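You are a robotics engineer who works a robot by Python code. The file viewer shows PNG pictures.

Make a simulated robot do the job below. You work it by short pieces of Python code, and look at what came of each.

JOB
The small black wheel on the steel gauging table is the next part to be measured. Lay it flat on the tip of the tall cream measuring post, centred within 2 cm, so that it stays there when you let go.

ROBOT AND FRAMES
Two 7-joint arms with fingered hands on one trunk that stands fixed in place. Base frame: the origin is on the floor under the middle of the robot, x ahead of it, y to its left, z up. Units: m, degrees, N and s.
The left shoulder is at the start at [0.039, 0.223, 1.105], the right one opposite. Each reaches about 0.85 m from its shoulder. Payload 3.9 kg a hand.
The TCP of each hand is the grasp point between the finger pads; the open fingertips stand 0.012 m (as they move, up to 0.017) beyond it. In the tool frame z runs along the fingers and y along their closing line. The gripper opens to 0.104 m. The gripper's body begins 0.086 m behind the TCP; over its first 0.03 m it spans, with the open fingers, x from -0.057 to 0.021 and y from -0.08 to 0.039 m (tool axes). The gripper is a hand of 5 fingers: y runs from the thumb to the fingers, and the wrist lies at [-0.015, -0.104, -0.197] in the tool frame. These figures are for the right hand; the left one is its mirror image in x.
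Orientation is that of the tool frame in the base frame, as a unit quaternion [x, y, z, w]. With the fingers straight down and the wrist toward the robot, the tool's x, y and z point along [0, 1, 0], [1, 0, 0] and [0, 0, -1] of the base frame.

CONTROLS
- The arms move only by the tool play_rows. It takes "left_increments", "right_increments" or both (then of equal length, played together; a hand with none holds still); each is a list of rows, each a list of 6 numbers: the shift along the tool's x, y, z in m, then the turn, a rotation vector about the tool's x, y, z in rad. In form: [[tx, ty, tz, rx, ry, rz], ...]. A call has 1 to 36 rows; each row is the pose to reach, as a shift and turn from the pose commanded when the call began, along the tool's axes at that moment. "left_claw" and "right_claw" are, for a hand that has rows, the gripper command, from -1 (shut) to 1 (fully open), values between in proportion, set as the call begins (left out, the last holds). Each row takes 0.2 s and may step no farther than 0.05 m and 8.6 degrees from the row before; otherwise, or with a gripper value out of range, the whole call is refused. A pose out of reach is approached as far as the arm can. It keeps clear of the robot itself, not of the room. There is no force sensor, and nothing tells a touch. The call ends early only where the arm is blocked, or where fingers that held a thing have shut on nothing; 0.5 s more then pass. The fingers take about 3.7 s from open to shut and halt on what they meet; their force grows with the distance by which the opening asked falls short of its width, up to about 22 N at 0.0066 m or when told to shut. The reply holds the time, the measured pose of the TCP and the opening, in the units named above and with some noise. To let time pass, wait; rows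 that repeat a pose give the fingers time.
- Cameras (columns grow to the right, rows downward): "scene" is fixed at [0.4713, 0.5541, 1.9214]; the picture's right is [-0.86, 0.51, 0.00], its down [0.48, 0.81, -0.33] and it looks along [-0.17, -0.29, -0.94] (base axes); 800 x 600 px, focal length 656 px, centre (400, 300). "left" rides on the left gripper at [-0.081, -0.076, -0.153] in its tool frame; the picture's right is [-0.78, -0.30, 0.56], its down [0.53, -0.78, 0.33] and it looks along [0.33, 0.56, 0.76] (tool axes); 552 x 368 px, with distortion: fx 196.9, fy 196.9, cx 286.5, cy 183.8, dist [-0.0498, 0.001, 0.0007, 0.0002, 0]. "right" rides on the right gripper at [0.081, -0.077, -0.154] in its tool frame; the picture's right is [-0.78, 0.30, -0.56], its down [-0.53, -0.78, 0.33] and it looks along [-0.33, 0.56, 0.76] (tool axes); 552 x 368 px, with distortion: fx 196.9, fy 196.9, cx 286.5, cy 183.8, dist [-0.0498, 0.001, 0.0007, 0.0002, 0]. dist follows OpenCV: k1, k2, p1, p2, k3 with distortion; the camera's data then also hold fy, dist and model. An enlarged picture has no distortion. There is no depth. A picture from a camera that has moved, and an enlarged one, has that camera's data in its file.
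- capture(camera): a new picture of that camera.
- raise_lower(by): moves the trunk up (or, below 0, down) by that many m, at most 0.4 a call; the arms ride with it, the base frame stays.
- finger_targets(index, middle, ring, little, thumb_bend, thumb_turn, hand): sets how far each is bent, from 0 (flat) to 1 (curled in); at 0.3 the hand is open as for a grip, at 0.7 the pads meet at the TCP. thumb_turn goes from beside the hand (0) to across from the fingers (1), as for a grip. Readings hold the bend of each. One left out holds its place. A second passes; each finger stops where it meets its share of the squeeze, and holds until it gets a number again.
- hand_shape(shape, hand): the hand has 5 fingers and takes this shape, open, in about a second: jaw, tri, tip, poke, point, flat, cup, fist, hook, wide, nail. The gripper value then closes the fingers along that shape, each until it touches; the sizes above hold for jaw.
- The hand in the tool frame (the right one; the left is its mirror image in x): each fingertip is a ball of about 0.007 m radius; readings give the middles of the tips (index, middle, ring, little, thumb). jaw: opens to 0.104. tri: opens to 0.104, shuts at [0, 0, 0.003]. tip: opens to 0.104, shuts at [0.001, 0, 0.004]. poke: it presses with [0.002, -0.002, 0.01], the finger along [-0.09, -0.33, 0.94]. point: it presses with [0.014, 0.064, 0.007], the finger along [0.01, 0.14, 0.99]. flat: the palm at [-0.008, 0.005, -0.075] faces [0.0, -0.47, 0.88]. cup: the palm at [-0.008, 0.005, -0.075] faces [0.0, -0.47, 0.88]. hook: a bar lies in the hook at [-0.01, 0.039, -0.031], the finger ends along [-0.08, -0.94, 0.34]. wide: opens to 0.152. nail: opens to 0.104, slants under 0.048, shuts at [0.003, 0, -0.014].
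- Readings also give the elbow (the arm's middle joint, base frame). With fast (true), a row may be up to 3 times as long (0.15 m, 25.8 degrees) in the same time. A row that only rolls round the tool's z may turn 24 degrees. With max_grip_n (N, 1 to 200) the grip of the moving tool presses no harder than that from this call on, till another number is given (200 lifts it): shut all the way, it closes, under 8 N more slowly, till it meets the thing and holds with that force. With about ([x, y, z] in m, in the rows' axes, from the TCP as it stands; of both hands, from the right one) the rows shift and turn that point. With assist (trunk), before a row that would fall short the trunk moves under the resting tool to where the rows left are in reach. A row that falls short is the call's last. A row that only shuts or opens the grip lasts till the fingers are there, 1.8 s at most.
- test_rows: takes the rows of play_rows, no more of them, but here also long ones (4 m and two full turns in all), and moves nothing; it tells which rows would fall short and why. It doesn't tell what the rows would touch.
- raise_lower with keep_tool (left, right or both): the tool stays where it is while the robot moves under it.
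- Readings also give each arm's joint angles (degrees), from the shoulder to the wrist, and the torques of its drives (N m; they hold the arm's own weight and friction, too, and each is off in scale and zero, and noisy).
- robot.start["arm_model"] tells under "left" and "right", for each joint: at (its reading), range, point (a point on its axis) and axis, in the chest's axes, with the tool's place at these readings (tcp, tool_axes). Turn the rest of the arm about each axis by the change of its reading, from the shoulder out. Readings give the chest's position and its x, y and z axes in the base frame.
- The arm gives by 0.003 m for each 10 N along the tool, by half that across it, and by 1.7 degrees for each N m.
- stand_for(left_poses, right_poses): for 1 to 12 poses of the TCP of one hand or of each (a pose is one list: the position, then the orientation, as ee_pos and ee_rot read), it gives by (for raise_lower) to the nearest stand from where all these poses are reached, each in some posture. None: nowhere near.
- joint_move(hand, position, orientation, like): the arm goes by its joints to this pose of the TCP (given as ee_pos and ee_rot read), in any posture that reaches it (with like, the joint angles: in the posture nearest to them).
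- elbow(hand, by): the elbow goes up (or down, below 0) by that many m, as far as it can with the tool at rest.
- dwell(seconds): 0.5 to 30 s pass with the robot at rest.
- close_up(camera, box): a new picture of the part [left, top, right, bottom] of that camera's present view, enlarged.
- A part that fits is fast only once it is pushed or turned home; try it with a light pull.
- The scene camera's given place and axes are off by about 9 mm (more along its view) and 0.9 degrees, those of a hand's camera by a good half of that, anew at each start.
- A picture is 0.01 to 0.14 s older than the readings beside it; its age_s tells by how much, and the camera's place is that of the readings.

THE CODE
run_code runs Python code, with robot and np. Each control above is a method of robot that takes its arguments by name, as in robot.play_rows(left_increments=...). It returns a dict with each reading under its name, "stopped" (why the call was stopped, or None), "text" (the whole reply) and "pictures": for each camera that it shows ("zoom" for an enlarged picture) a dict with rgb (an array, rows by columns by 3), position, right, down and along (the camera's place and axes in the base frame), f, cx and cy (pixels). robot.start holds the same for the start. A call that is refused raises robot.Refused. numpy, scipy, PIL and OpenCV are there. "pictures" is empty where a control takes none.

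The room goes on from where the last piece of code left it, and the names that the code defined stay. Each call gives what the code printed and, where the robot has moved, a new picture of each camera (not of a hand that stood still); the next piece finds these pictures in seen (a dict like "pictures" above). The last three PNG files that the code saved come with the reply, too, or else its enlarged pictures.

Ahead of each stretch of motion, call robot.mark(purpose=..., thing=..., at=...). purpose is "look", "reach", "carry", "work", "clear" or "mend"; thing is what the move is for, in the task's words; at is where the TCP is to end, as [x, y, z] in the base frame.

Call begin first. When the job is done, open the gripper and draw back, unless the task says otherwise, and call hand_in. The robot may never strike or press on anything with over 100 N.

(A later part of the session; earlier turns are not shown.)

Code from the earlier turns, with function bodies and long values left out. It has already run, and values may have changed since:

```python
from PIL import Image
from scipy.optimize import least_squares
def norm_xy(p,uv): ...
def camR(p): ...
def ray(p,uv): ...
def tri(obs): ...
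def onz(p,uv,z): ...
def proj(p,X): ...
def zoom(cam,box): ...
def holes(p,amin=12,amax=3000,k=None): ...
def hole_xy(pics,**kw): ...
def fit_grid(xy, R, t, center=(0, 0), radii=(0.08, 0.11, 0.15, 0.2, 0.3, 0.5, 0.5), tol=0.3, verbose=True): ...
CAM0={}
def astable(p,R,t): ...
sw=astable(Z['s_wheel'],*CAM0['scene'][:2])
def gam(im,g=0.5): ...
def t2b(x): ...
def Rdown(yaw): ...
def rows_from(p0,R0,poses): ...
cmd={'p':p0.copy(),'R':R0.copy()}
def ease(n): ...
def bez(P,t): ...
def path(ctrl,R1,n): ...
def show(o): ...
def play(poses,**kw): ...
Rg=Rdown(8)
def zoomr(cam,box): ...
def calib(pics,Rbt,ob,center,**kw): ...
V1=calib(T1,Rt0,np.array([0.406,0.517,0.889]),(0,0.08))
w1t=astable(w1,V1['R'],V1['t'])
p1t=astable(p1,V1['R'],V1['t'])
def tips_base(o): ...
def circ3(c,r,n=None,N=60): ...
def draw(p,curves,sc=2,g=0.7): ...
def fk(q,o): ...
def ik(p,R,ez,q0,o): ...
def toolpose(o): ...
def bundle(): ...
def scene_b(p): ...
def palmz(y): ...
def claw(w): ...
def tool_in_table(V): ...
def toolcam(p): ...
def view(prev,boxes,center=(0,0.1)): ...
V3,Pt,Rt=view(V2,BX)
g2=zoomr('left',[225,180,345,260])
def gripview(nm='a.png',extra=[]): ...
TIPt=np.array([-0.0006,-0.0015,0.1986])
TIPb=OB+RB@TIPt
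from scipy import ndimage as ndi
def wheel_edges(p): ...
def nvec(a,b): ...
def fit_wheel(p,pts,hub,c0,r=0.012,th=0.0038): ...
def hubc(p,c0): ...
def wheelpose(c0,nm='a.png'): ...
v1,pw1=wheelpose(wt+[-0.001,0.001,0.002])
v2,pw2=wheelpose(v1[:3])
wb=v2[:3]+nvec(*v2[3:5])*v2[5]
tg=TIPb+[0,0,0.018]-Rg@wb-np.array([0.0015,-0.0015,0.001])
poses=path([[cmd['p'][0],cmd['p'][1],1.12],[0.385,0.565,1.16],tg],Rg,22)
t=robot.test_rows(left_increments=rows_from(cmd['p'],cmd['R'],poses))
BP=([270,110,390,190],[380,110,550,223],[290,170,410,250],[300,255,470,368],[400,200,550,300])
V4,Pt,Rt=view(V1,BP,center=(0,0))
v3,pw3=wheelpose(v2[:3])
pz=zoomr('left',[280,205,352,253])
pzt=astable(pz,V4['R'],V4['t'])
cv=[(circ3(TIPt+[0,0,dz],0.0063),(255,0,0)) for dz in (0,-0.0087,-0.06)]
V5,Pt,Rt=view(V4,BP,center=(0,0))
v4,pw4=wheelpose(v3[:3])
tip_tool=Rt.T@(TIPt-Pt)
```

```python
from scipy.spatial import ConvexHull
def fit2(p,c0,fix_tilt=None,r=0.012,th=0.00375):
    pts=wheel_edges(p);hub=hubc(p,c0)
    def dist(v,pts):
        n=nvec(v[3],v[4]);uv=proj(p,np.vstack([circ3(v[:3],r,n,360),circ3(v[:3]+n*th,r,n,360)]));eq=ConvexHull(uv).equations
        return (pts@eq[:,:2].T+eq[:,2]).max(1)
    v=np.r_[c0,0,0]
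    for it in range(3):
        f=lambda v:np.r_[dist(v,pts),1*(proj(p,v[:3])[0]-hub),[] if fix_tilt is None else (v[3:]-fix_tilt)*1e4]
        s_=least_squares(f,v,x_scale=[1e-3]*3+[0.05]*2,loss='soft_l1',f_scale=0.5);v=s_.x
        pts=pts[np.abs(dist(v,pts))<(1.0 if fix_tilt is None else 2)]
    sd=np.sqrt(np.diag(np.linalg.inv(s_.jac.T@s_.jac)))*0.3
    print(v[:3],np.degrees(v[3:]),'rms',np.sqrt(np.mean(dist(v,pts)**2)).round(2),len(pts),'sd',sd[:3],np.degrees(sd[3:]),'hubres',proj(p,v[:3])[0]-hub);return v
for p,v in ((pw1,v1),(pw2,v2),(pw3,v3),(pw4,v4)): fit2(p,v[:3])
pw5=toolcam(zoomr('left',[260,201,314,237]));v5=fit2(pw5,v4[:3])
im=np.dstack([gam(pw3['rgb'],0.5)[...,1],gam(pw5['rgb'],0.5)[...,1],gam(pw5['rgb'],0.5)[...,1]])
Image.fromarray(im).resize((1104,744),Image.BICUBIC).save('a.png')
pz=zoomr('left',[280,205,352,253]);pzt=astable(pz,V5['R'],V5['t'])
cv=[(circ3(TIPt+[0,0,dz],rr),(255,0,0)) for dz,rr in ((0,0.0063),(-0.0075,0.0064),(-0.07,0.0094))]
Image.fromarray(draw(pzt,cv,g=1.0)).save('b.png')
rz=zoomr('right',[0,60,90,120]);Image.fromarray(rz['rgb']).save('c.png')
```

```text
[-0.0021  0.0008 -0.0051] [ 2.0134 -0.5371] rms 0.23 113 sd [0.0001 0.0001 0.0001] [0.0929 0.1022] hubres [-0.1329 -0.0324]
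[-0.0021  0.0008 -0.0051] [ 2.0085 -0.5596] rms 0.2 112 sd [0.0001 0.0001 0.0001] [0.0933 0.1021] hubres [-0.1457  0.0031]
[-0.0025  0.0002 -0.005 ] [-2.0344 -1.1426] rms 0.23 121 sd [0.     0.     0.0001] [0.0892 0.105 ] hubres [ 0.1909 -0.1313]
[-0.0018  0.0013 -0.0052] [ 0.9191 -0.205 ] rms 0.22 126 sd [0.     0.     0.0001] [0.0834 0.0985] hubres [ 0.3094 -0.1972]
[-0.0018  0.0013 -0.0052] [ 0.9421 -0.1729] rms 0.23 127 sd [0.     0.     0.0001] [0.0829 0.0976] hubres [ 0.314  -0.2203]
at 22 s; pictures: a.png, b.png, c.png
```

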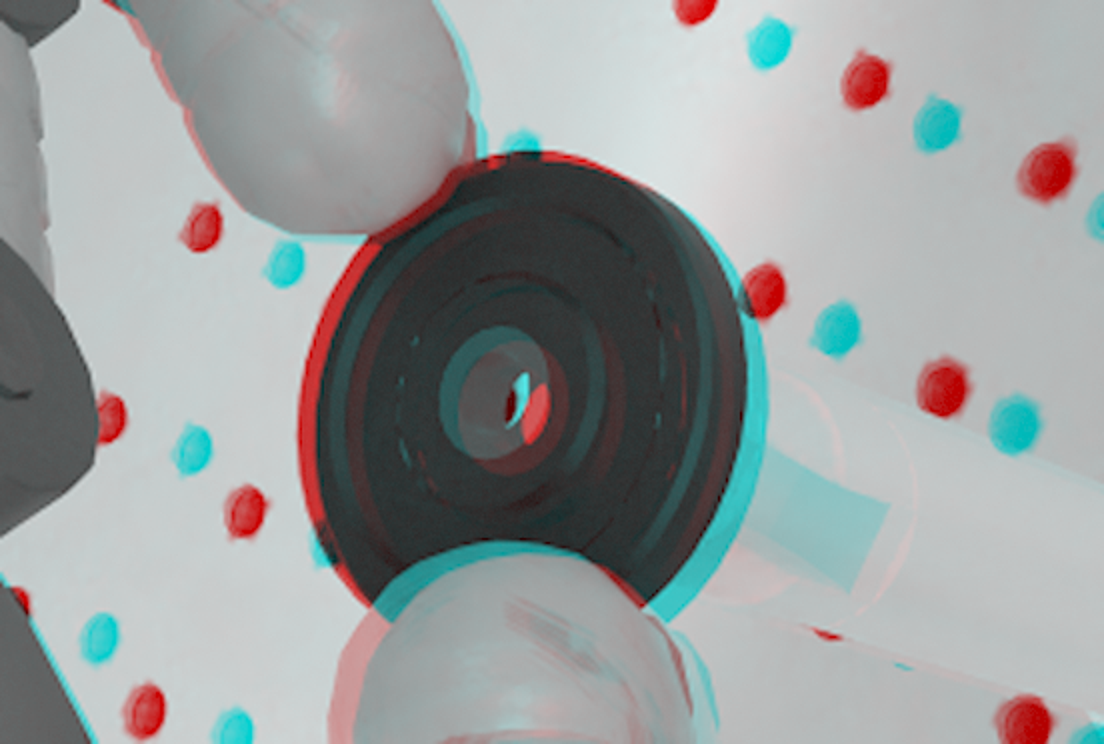

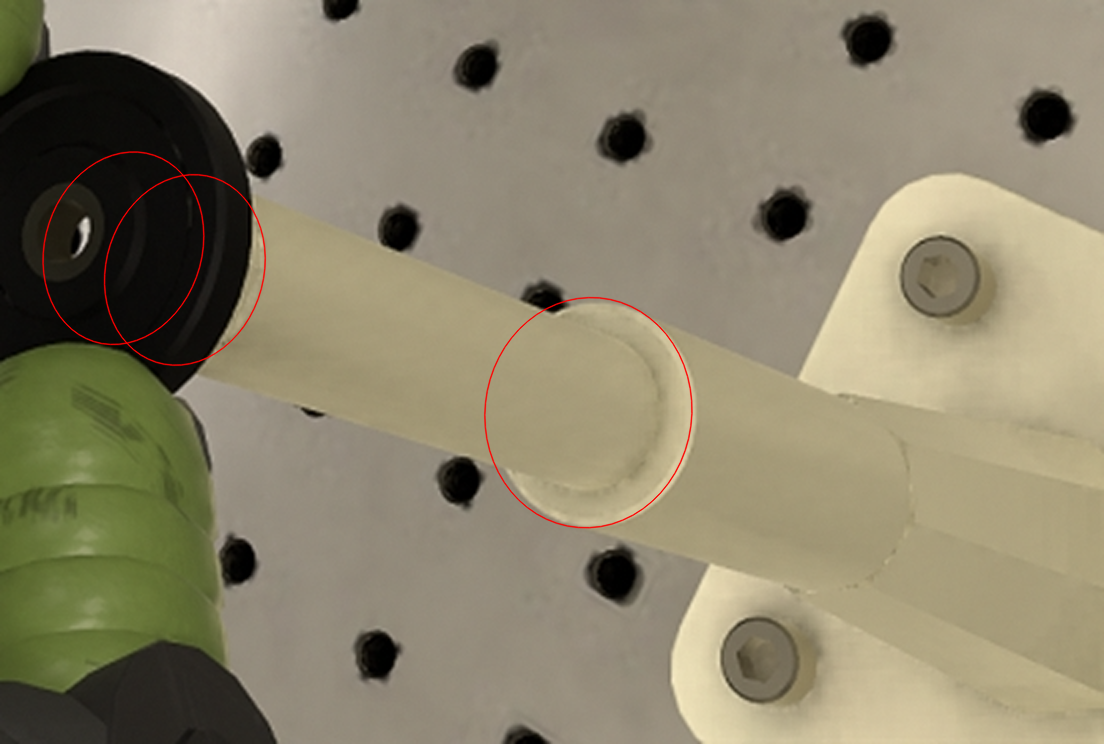

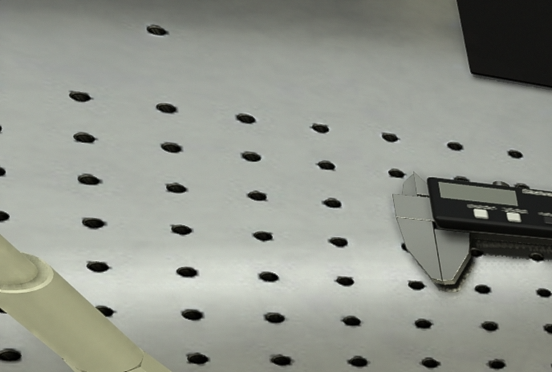

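```python
def radial(p,c,angs):
    g=p['rgb'].astype(float).mean(2);out=[]
    for a in angs:
        rr=np.arange(0.0105,0.0135,0.00002);X=c+np.outer(rr,[np.cos(np.radians(a)),np.sin(np.radians(a)),0]);uv=proj(p,X)-0.5
        v=ndi.map_coordinates(g,[uv[:,1],uv[:,0]],order=1);th=(v[:20].mean()+v[-20:].mean())/2;out.append(rr[np.argmax(v>th)])
    return np.array(out)*1000
cW=np.array([0.042,0.133,0.0042]);angs=np.arange(-90,111,10)
print(angs)
for p in (w1t,astable(g2,V3['R'],V3['t'])):
    rr=radial(p,cW,angs);print(rr.round(2))
    A=np.c_[np.ones(len(angs)),np.cos(np.radians(angs)),np.sin(np.radians(angs))]
    print(least_squares(lambda x:A@x-rr,[12,0,0],loss='cauchy',f_scale=0.04).x)
angs=np.arange(0,360,15);print(radial(sw,cW,angs).round(2))
for rr in (0.012,0.0119,0.0118):
    v=fit2(pw5,v4[:3],r=rr);print(rr,'underside - tip',v[:3]+[0,0,0.0038]-tip_tool)
```

```text
[-90 -80 -70 -60 -50 -40 -30 -20 -10   0  10  20  30  40  50  60  70  80  90 100 110]
[12.08 11.98 11.98 13.18 13.1  12.56 11.78 11.74 11.72 11.72 11.66 11.66 11.68 11.7  11.74 11.78 11.8  11.86 11.88 11.94 11.98]
[11.9798 -0.2838 -0.0903]
[11.94 11.86 12.64 12.6  12.28 11.64 11.58 11.6  11.48 11.54 11.46 11.46 11.58 11.6  11.5  11.62 11.7  11.7  11.86 11.88 11.78]
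[11.8723 -0.3678 -0.0654]
[12.1  12.04 11.96 11.96 11.96 11.92 11.94 11.9  11.88 11.94 11.92 11.92 12.   11.98 12.08 12.2  12.36 12.52 12.6  12.62 12.84 10.5  12.46 12.28]
[-0.0018  0.0013 -0.0052] [ 0.9421 -0.1729] rms 0.23 127 sd [0.     0.     0.0001] [0.0829 0.0976] hubres [ 0.314  -0.2203]
0.012 underside - tip [ 0.0013  0.0008 -0.0009]
[-0.0025  0.0007 -0.0065] [ 0.9851 -0.2237] rms 0.23 127 sd [0.     0.     0.0001] [0.0832 0.0976] hubres [ 0.2111 -0.2676]
0.0119 underside - tip [ 0.0006  0.0002 -0.0021]
[-0.0032  0.     -0.0077] [ 1.0283 -0.2752] rms 0.24 127 sd [0.     0.     0.0001] [0.0835 0.0981] hubres [ 0.1067 -0.3156]
0.0118 underside - tip [-0.0001 -0.0005 -0.0034]
at 22 s; pictures: none, as the robot has not moved
```

```python
o=play(path([cmd['p']+Rg@np.array([-0.0008,-0.0004,0.0018])],Rg,2))
V6,Pt,Rt=view(V5,BP,center=(0,0))
v6,pw6=wheelpose(v4[:3]);tip_tool=Rt.T@(TIPt-Pt)
v=fit2(pw6,v6[:3],r=0.01193);print('tip',tip_tool,'underside - tip',v[:3]+[0,0,0.0038]-tip_tool)
```

```text
stopped None
time 22.6
left_ee_pos [0.4074, 0.5134, 1.0934]
left_ee_rot [0.656, 0.754, 0.0, 0.0]
left_opening 0.0174
left_shape nail
left_bend [0.72, 1.0, 1.0, 1.0, 0.5, 1.0]
left_fingertips [[-0.002, 0.0155, -0.012], [0.009, -0.0025, -0.0574], [0.0254, -0.0049, -0.0637], [0.0371, -0.0059, -0.069], [-0.0028, -0.0172, -0.0151]]
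left_joint angles [-27.4, 90.4, 68.6, 100.7, 85.1, -89.6, 17.4]
left_joint torques [8.26, 17.01, 5.47, -0.19, -0.21, 1.15, -0.03]
left_elbow [0.0565, 0.548, 1.1198]
chest position [-0.0005, 0.0033, 1.1092]
cmd [0.4061 0.516  1.0914]
 n 240 of 247 rms mrad 0.7150798825875594 range [ -9. -11.] [8. 8.]
cam in table [-0.1159 -0.0209  0.3588] table origin in base [0.4075 0.5198 0.8875] rpy [ 0.2534  0.2253 44.7848]
TCP in table [0.0001 0.0004 0.1968] base [0.4073 0.514  1.0949] minus cmd [ 0.0011 -0.002   0.0035]
c [-0.0019  0.0013 -0.0053] tilt deg [ 0.946  -0.1623] th 0.003774229478184525 rms 3.633724080892411
hub [246.9078 196.407 ]
[-0.0023  0.0009 -0.0061] [ 0.9933 -0.2265] rms 0.25 117 sd [0.     0.     0.0001] [0.0899 0.1035] hubres [ 0.2963 -0.2601]
tip [-0.002   0.0006 -0.0018] underside - tip [-0.0004  0.0003 -0.0005]
at 23 s; pictures: scene, a.png
```

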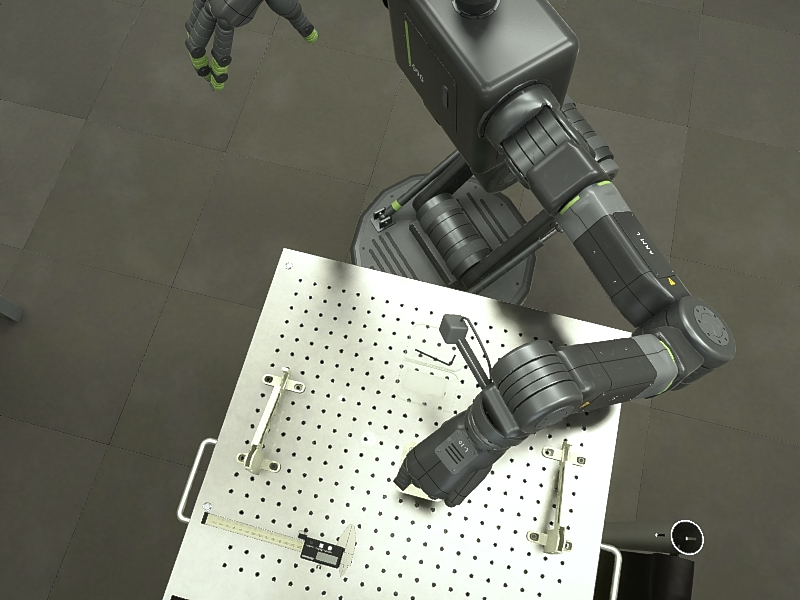

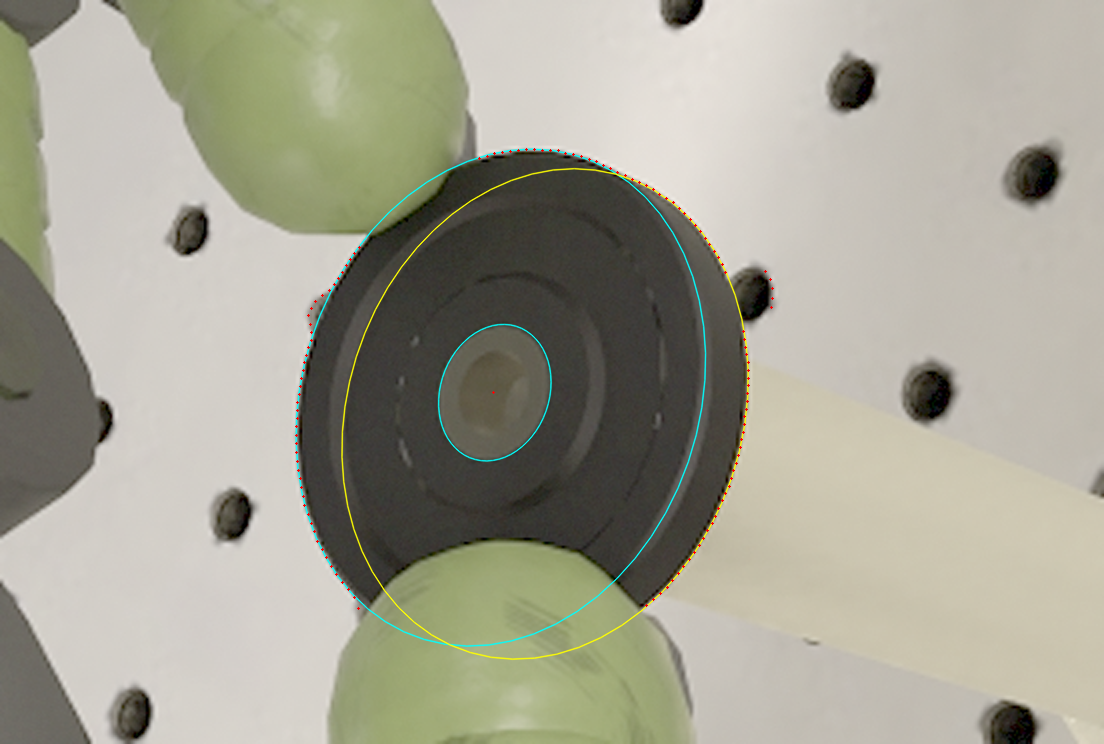

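```python
o=play(path([cmd['p']+Rg@np.array([0.0002,0,0.0009])],Rg,2))
V7,Pt,Rt=view(V6,BP,center=(0,0))
v7,pw7=wheelpose(v4[:3]);tip_tool=Rt.T@(TIPt-Pt)
v=fit2(pw7,v7[:3],r=0.01193);print('tip',tip_tool,'underside - tip',v[:3]+[0,0,0.0038]-tip_tool)
```

```text
stopped None
time 23.1
left_ee_pos [0.4073, 0.5132, 1.0931]
left_ee_rot [0.656, 0.754, 0.0, 0.0]
left_opening 0.0175
left_shape nail
left_bend [0.72, 1.0, 1.0, 1.0, 0.5, 1.0]
left_fingertips [[-0.002, 0.0155, -0.012], [0.009, -0.0025, -0.0574], [0.0254, -0.0049, -0.0637], [0.0371, -0.0059, -0.069], [-0.0028, -0.0172, -0.0151]]
left_joint angles [-27.4, 90.3, 68.5, 100.8, 85.1, -89.5, 17.4]
left_joint torques [7.99, 16.18, 4.81, -0.59, -0.13, 0.57, -0.14]
left_elbow [0.0565, 0.548, 1.1198]
chest position [-0.0001, 0.0041, 1.1085]
cmd [0.4061 0.5162 1.0905]
 n 242 of 249 rms mrad 0.7777552328881873 range [ -9. -11.] [8. 8.]
cam in table [-0.1164 -0.0209  0.3583] table origin in base [0.4075 0.5198 0.8875] rpy [ 0.2578  0.2296 44.7795]
TCP in table [-0.0002  0.0003  0.1965] base [0.4071 0.5137 1.0946] minus cmd [ 0.001  -0.0025  0.004 ]
c [-0.0018  0.0015 -0.0053] tilt deg [ 1.0922 -0.6659] th 0.0038038416398753537 rms 3.6073310533096175
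hub [245.5068 194.7594]
[-0.0023  0.001  -0.0063] [ 1.0818 -0.8127] rms 0.2 117 sd [0.     0.     0.0001] [0.0852 0.0991] hubres [0.2132 0.051 ]
tip [-0.0017  0.0008 -0.0021] underside - tip [-0.0006  0.0002 -0.0003]
at 23 s; pictures: scene, a.png
```

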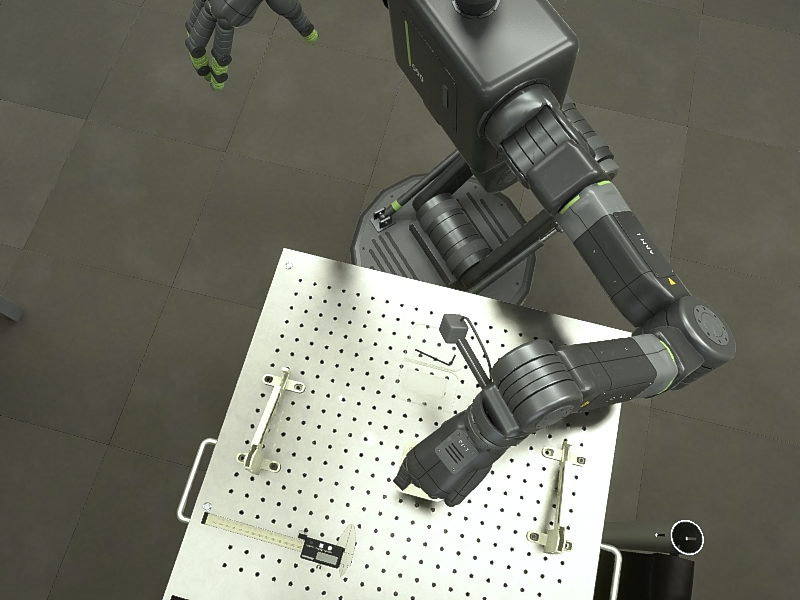

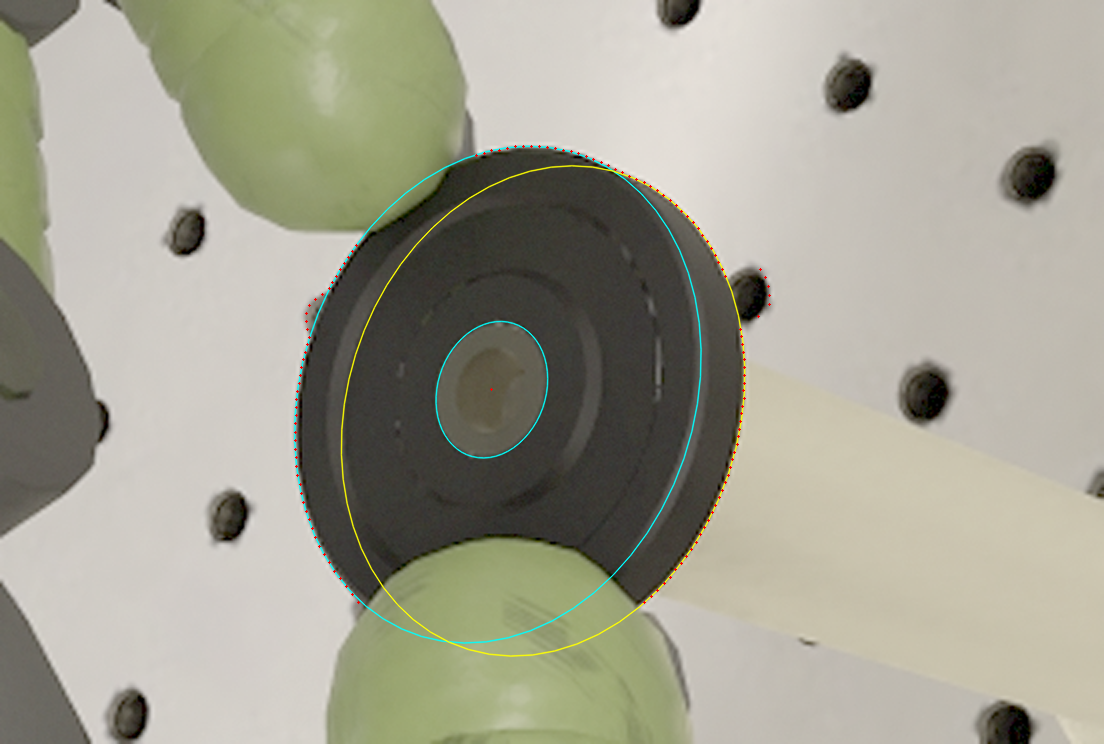

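```python
robot.mark(purpose='clear',thing='small black wheel',at=[0.407,0.514,1.095])
pp=cmd['p'].copy()
o=play([(pp+[0,0,0.0007],Rg)]*5,left_claw=claw(0.038))
V8,Pt,Rt=view(V7,BP,center=(0,0))
v8,pw8=wheelpose(v4[:3]);tip_tool=Rt.T@(TIPt-Pt)
v=fit2(pw8,v8[:3],r=0.01193);print('tip',tip_tool,'underside - tip',v[:3]+[0,0,0.0038]-tip_tool)
```

```text
stopped None
time 25.1
left_ee_pos [0.4072, 0.5151, 1.093]
left_ee_rot [0.656, 0.754, -0.001, 0.0]
left_opening 0.0372
left_shape nail
left_bend [0.66, 0.93, 0.95, 0.97, 0.44, 1.0]
left_fingertips [[-0.0017, 0.0259, -0.0122], [0.0085, -0.0035, -0.0469], [0.0249, -0.0067, -0.0544], [0.0368, -0.0074, -0.0631], [-0.0015, -0.0277, -0.0154]]
left_joint angles [-27.4, 90.2, 68.5, 100.9, 85.1, -89.5, 17.4]
left_joint torques [8.94, 18.02, 5.41, -0.56, -0.17, 0.97, -0.03]
left_elbow [0.0539, 0.5487, 1.1194]
chest position [0.0001, 0.0044, 1.1085]
cmd [0.4061 0.5162 1.0912]
 n 241 of 247 rms mrad 0.7683061732117893 range [ -9. -11.] [8. 8.]
cam in table [-0.116  -0.0207  0.3574] table origin in base [0.4069 0.5215 0.8882] rpy [ 0.2738  0.2688 44.8288]
TCP in table [-0.      0.0006  0.1955] base [0.407  0.5141 1.0936] minus cmd [ 0.0009 -0.0022  0.0023]
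c [-0.0024  0.0009 -0.0068] tilt deg [ 0.8181 -0.6665] th 0.0036665600294832684 rms 3.448396338242538
hub [243.1711 194.3118]
[-0.0027  0.0006 -0.0074] [ 0.8924 -0.9088] rms 0.25 162 sd [0.     0.     0.0001] [0.0686 0.0671] hubres [-0.0591 -0.0674]
tip [-0.002   0.0008 -0.0031] underside - tip [-0.0007 -0.0002 -0.0005]
at 25 s; pictures: scene, left, a.png
```

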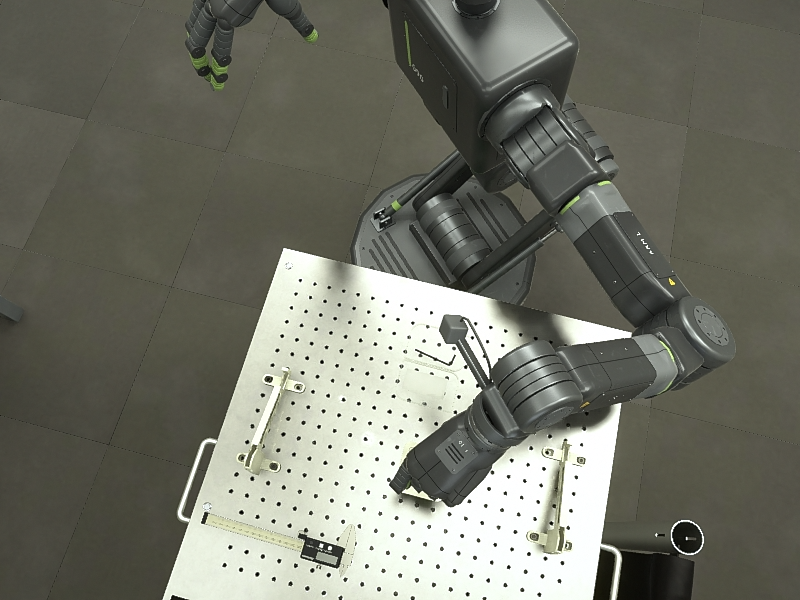

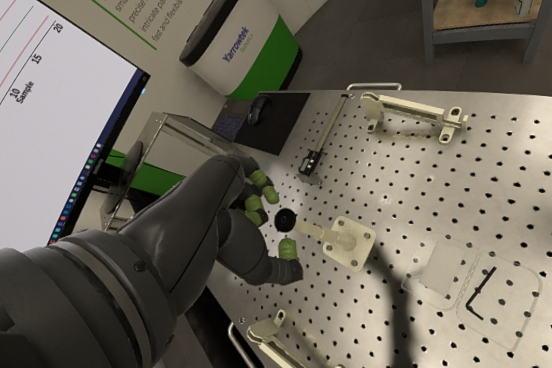

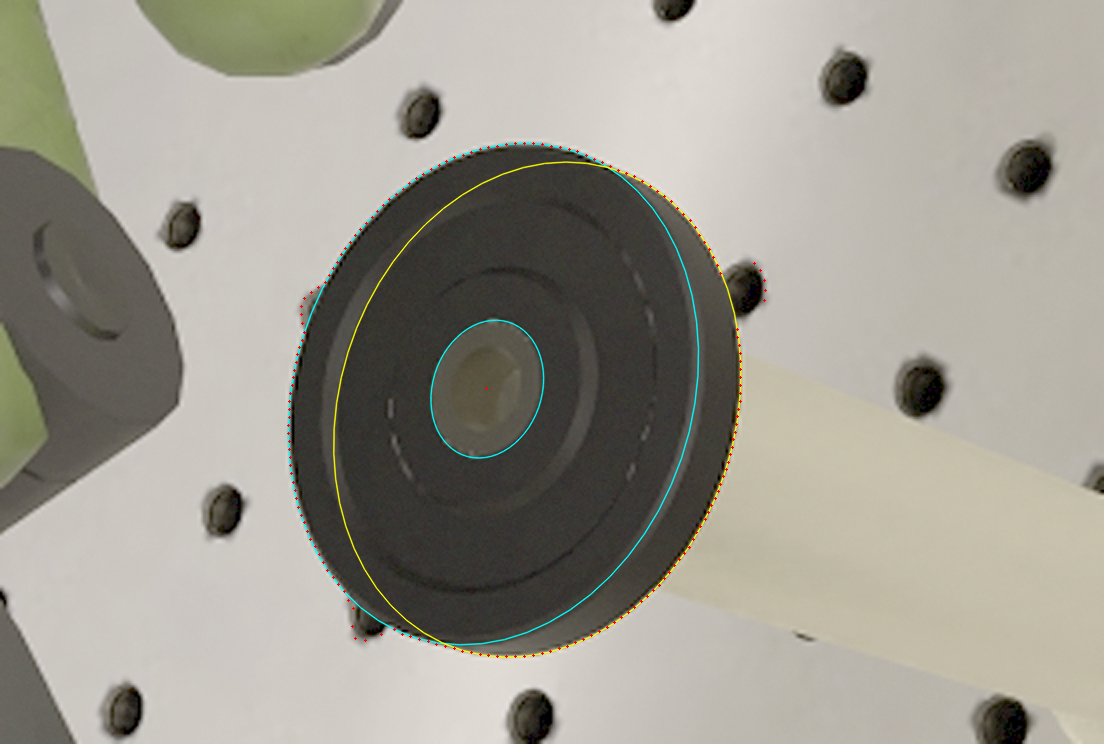

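```python
end=np.array([0.375,0.43,1.27])
robot.mark(purpose='clear',thing='small black wheel',at=end.tolist())
pp=cmd['p'].copy()
poses=path([pp+[0,0,0.08],pp+[0,0,0.15],end],Rg,14)
t=robot.test_rows(left_increments=rows_from(cmd['p'],cmd['R'],poses));print(t['text'])
if 'every row is in reach' in t['text']:
    o=play(poses,left_claw=1)
    sf=astable(zoom('scene',[385,435,473,501]),*CAM0['scene'][:2])
    Image.fromarray(draw(sf,[(circ3(TIPt,0.0063),(255,0,0))],sc=1,g=0.8)).save('a.png')
    u=proj(o['pictures']['left'] if 'left' in o['pictures'] else robot.capture(camera='left')['pictures']['left'],TIPb)[0]
    Image.fromarray(zoom('left',[u[0]-30,u[1]-25,u[0]+60,u[1]+35])['rgb']).save('b.png')
```

```text
every row is in reach
left fingertips at the last pose, as now bent (base frame): [[0.401, 0.43, 1.284], [0.369, 0.437, 1.318], [0.364, 0.452, 1.326], [0.363, 0.463, 1.334], [0.348, 0.423, 1.286]]
stopped None
time 28.4
left_ee_pos [0.3736, 0.4275, 1.2714]
left_ee_rot [0.656, 0.754, 0.0, 0.0]
left_opening 0.0906
left_shape nail
left_bend [0.31, 0.93, 0.95, 0.96, 0.35, 0.97]
left_fingertips [[-0.0002, 0.0575, 0.0024], [0.0085, -0.0035, -0.0469], [0.0249, -0.0067, -0.0544], [0.0365, -0.0084, -0.0616], [0.0006, -0.0601, 0.0014]]
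left_joint angles [-17.3, 112.6, 77.9, 89.4, 96.7, -107.6, 27.3]
left_joint torques [9.16, 16.52, 4.05, -2.26, -0.26, 0.93, -0.08]
left_elbow [0.0992, 0.5174, 1.2333]
chest position [-0.0006, 0.0032, 1.1077]
cmd [0.375 0.43  1.27 ]
at 31 s; pictures: scene, left, a.png, b.png
```

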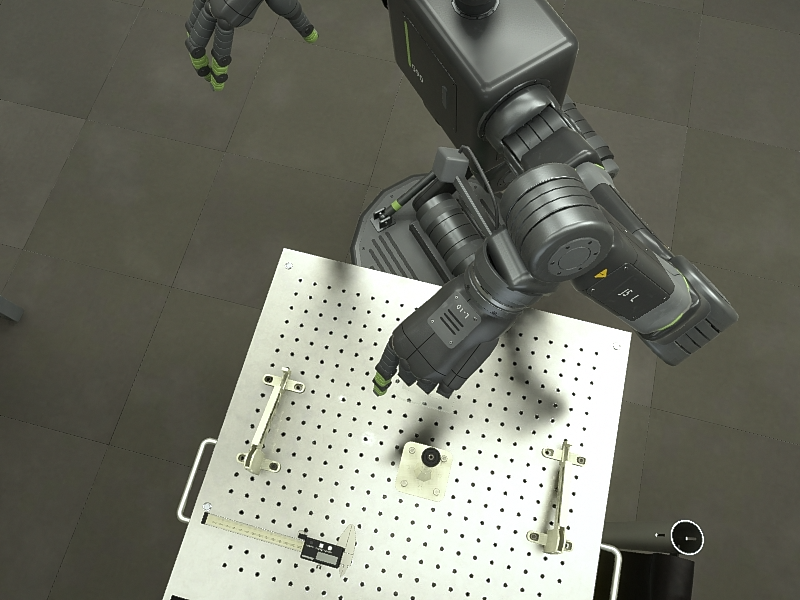

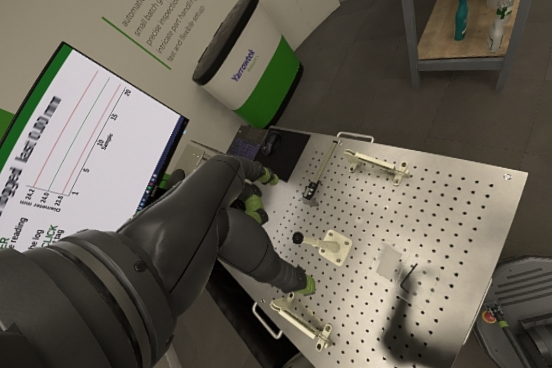

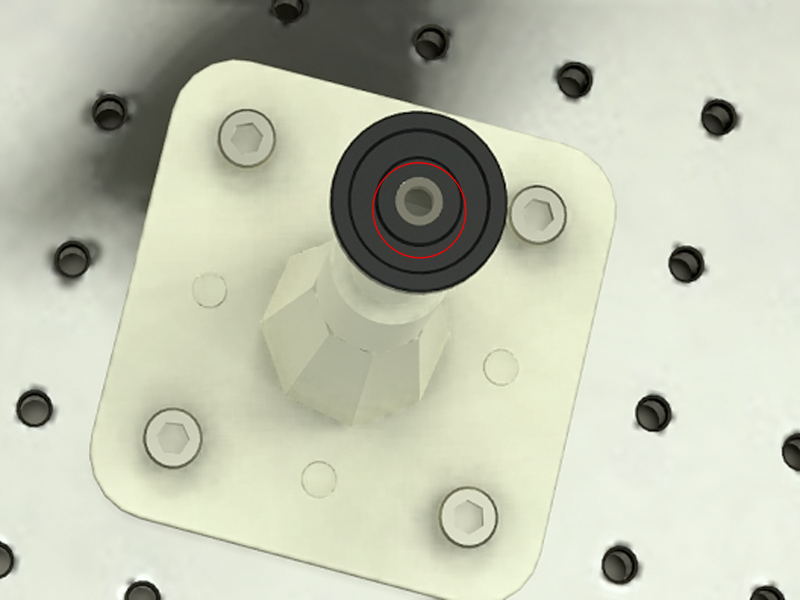

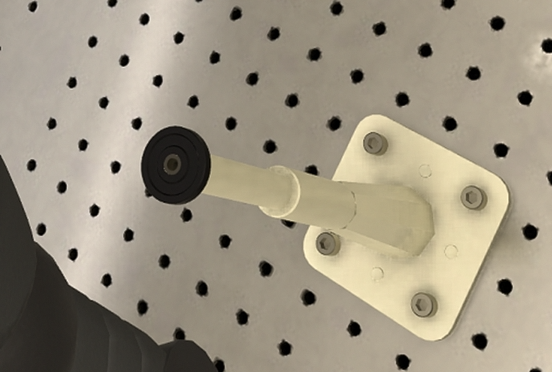

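```python
def wc(p):
    g=p['rgb'].mean(2);m=ndi.binary_opening(ndi.binary_fill_holes(g<70),iterations=6);lab,n=ndi.label(m)
    cy,cx=ndi.center_of_mass(lab==lab[200,360]);return onz(p,(cx+.5,cy+.5),TIPt[2]+0.002)-TIPt
print(wc(sf)*1000)
o=robot.dwell(seconds=2.0);print(o['time'],o['left_opening'])
sf2=astable(zoom('scene',[385,435,473,501]),*CAM0['scene'][:2]);print(wc(sf2)*1000)
```

```text
[-0.7854 -0.3747  2.    ]
35.4 0.0906
[-0.7855 -0.3757  2.    ]
at 37 s; pictures: scene, 134_zoom.png
```

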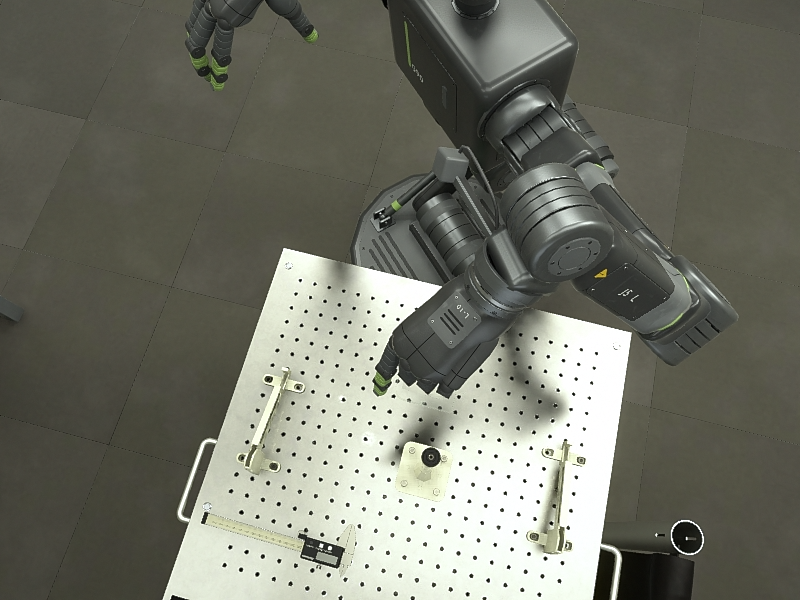

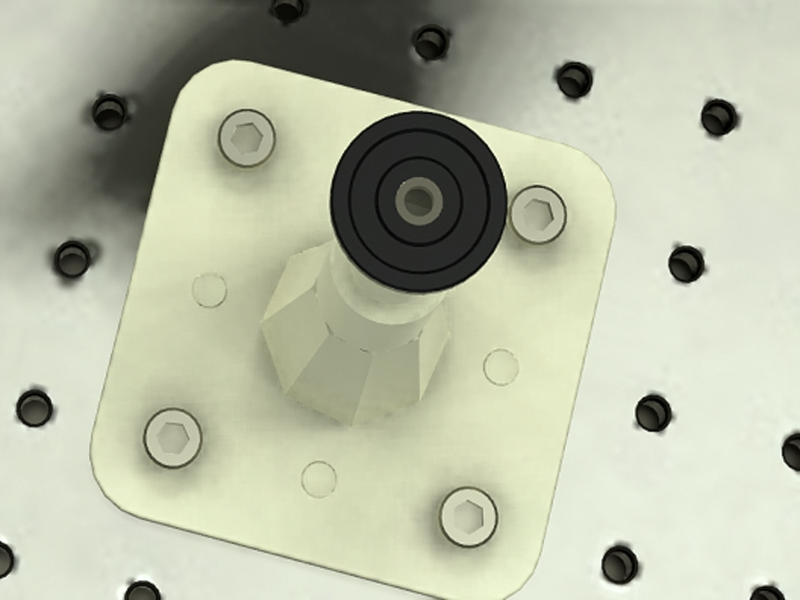

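Request:
hand_in()

```text
Handed in.
```

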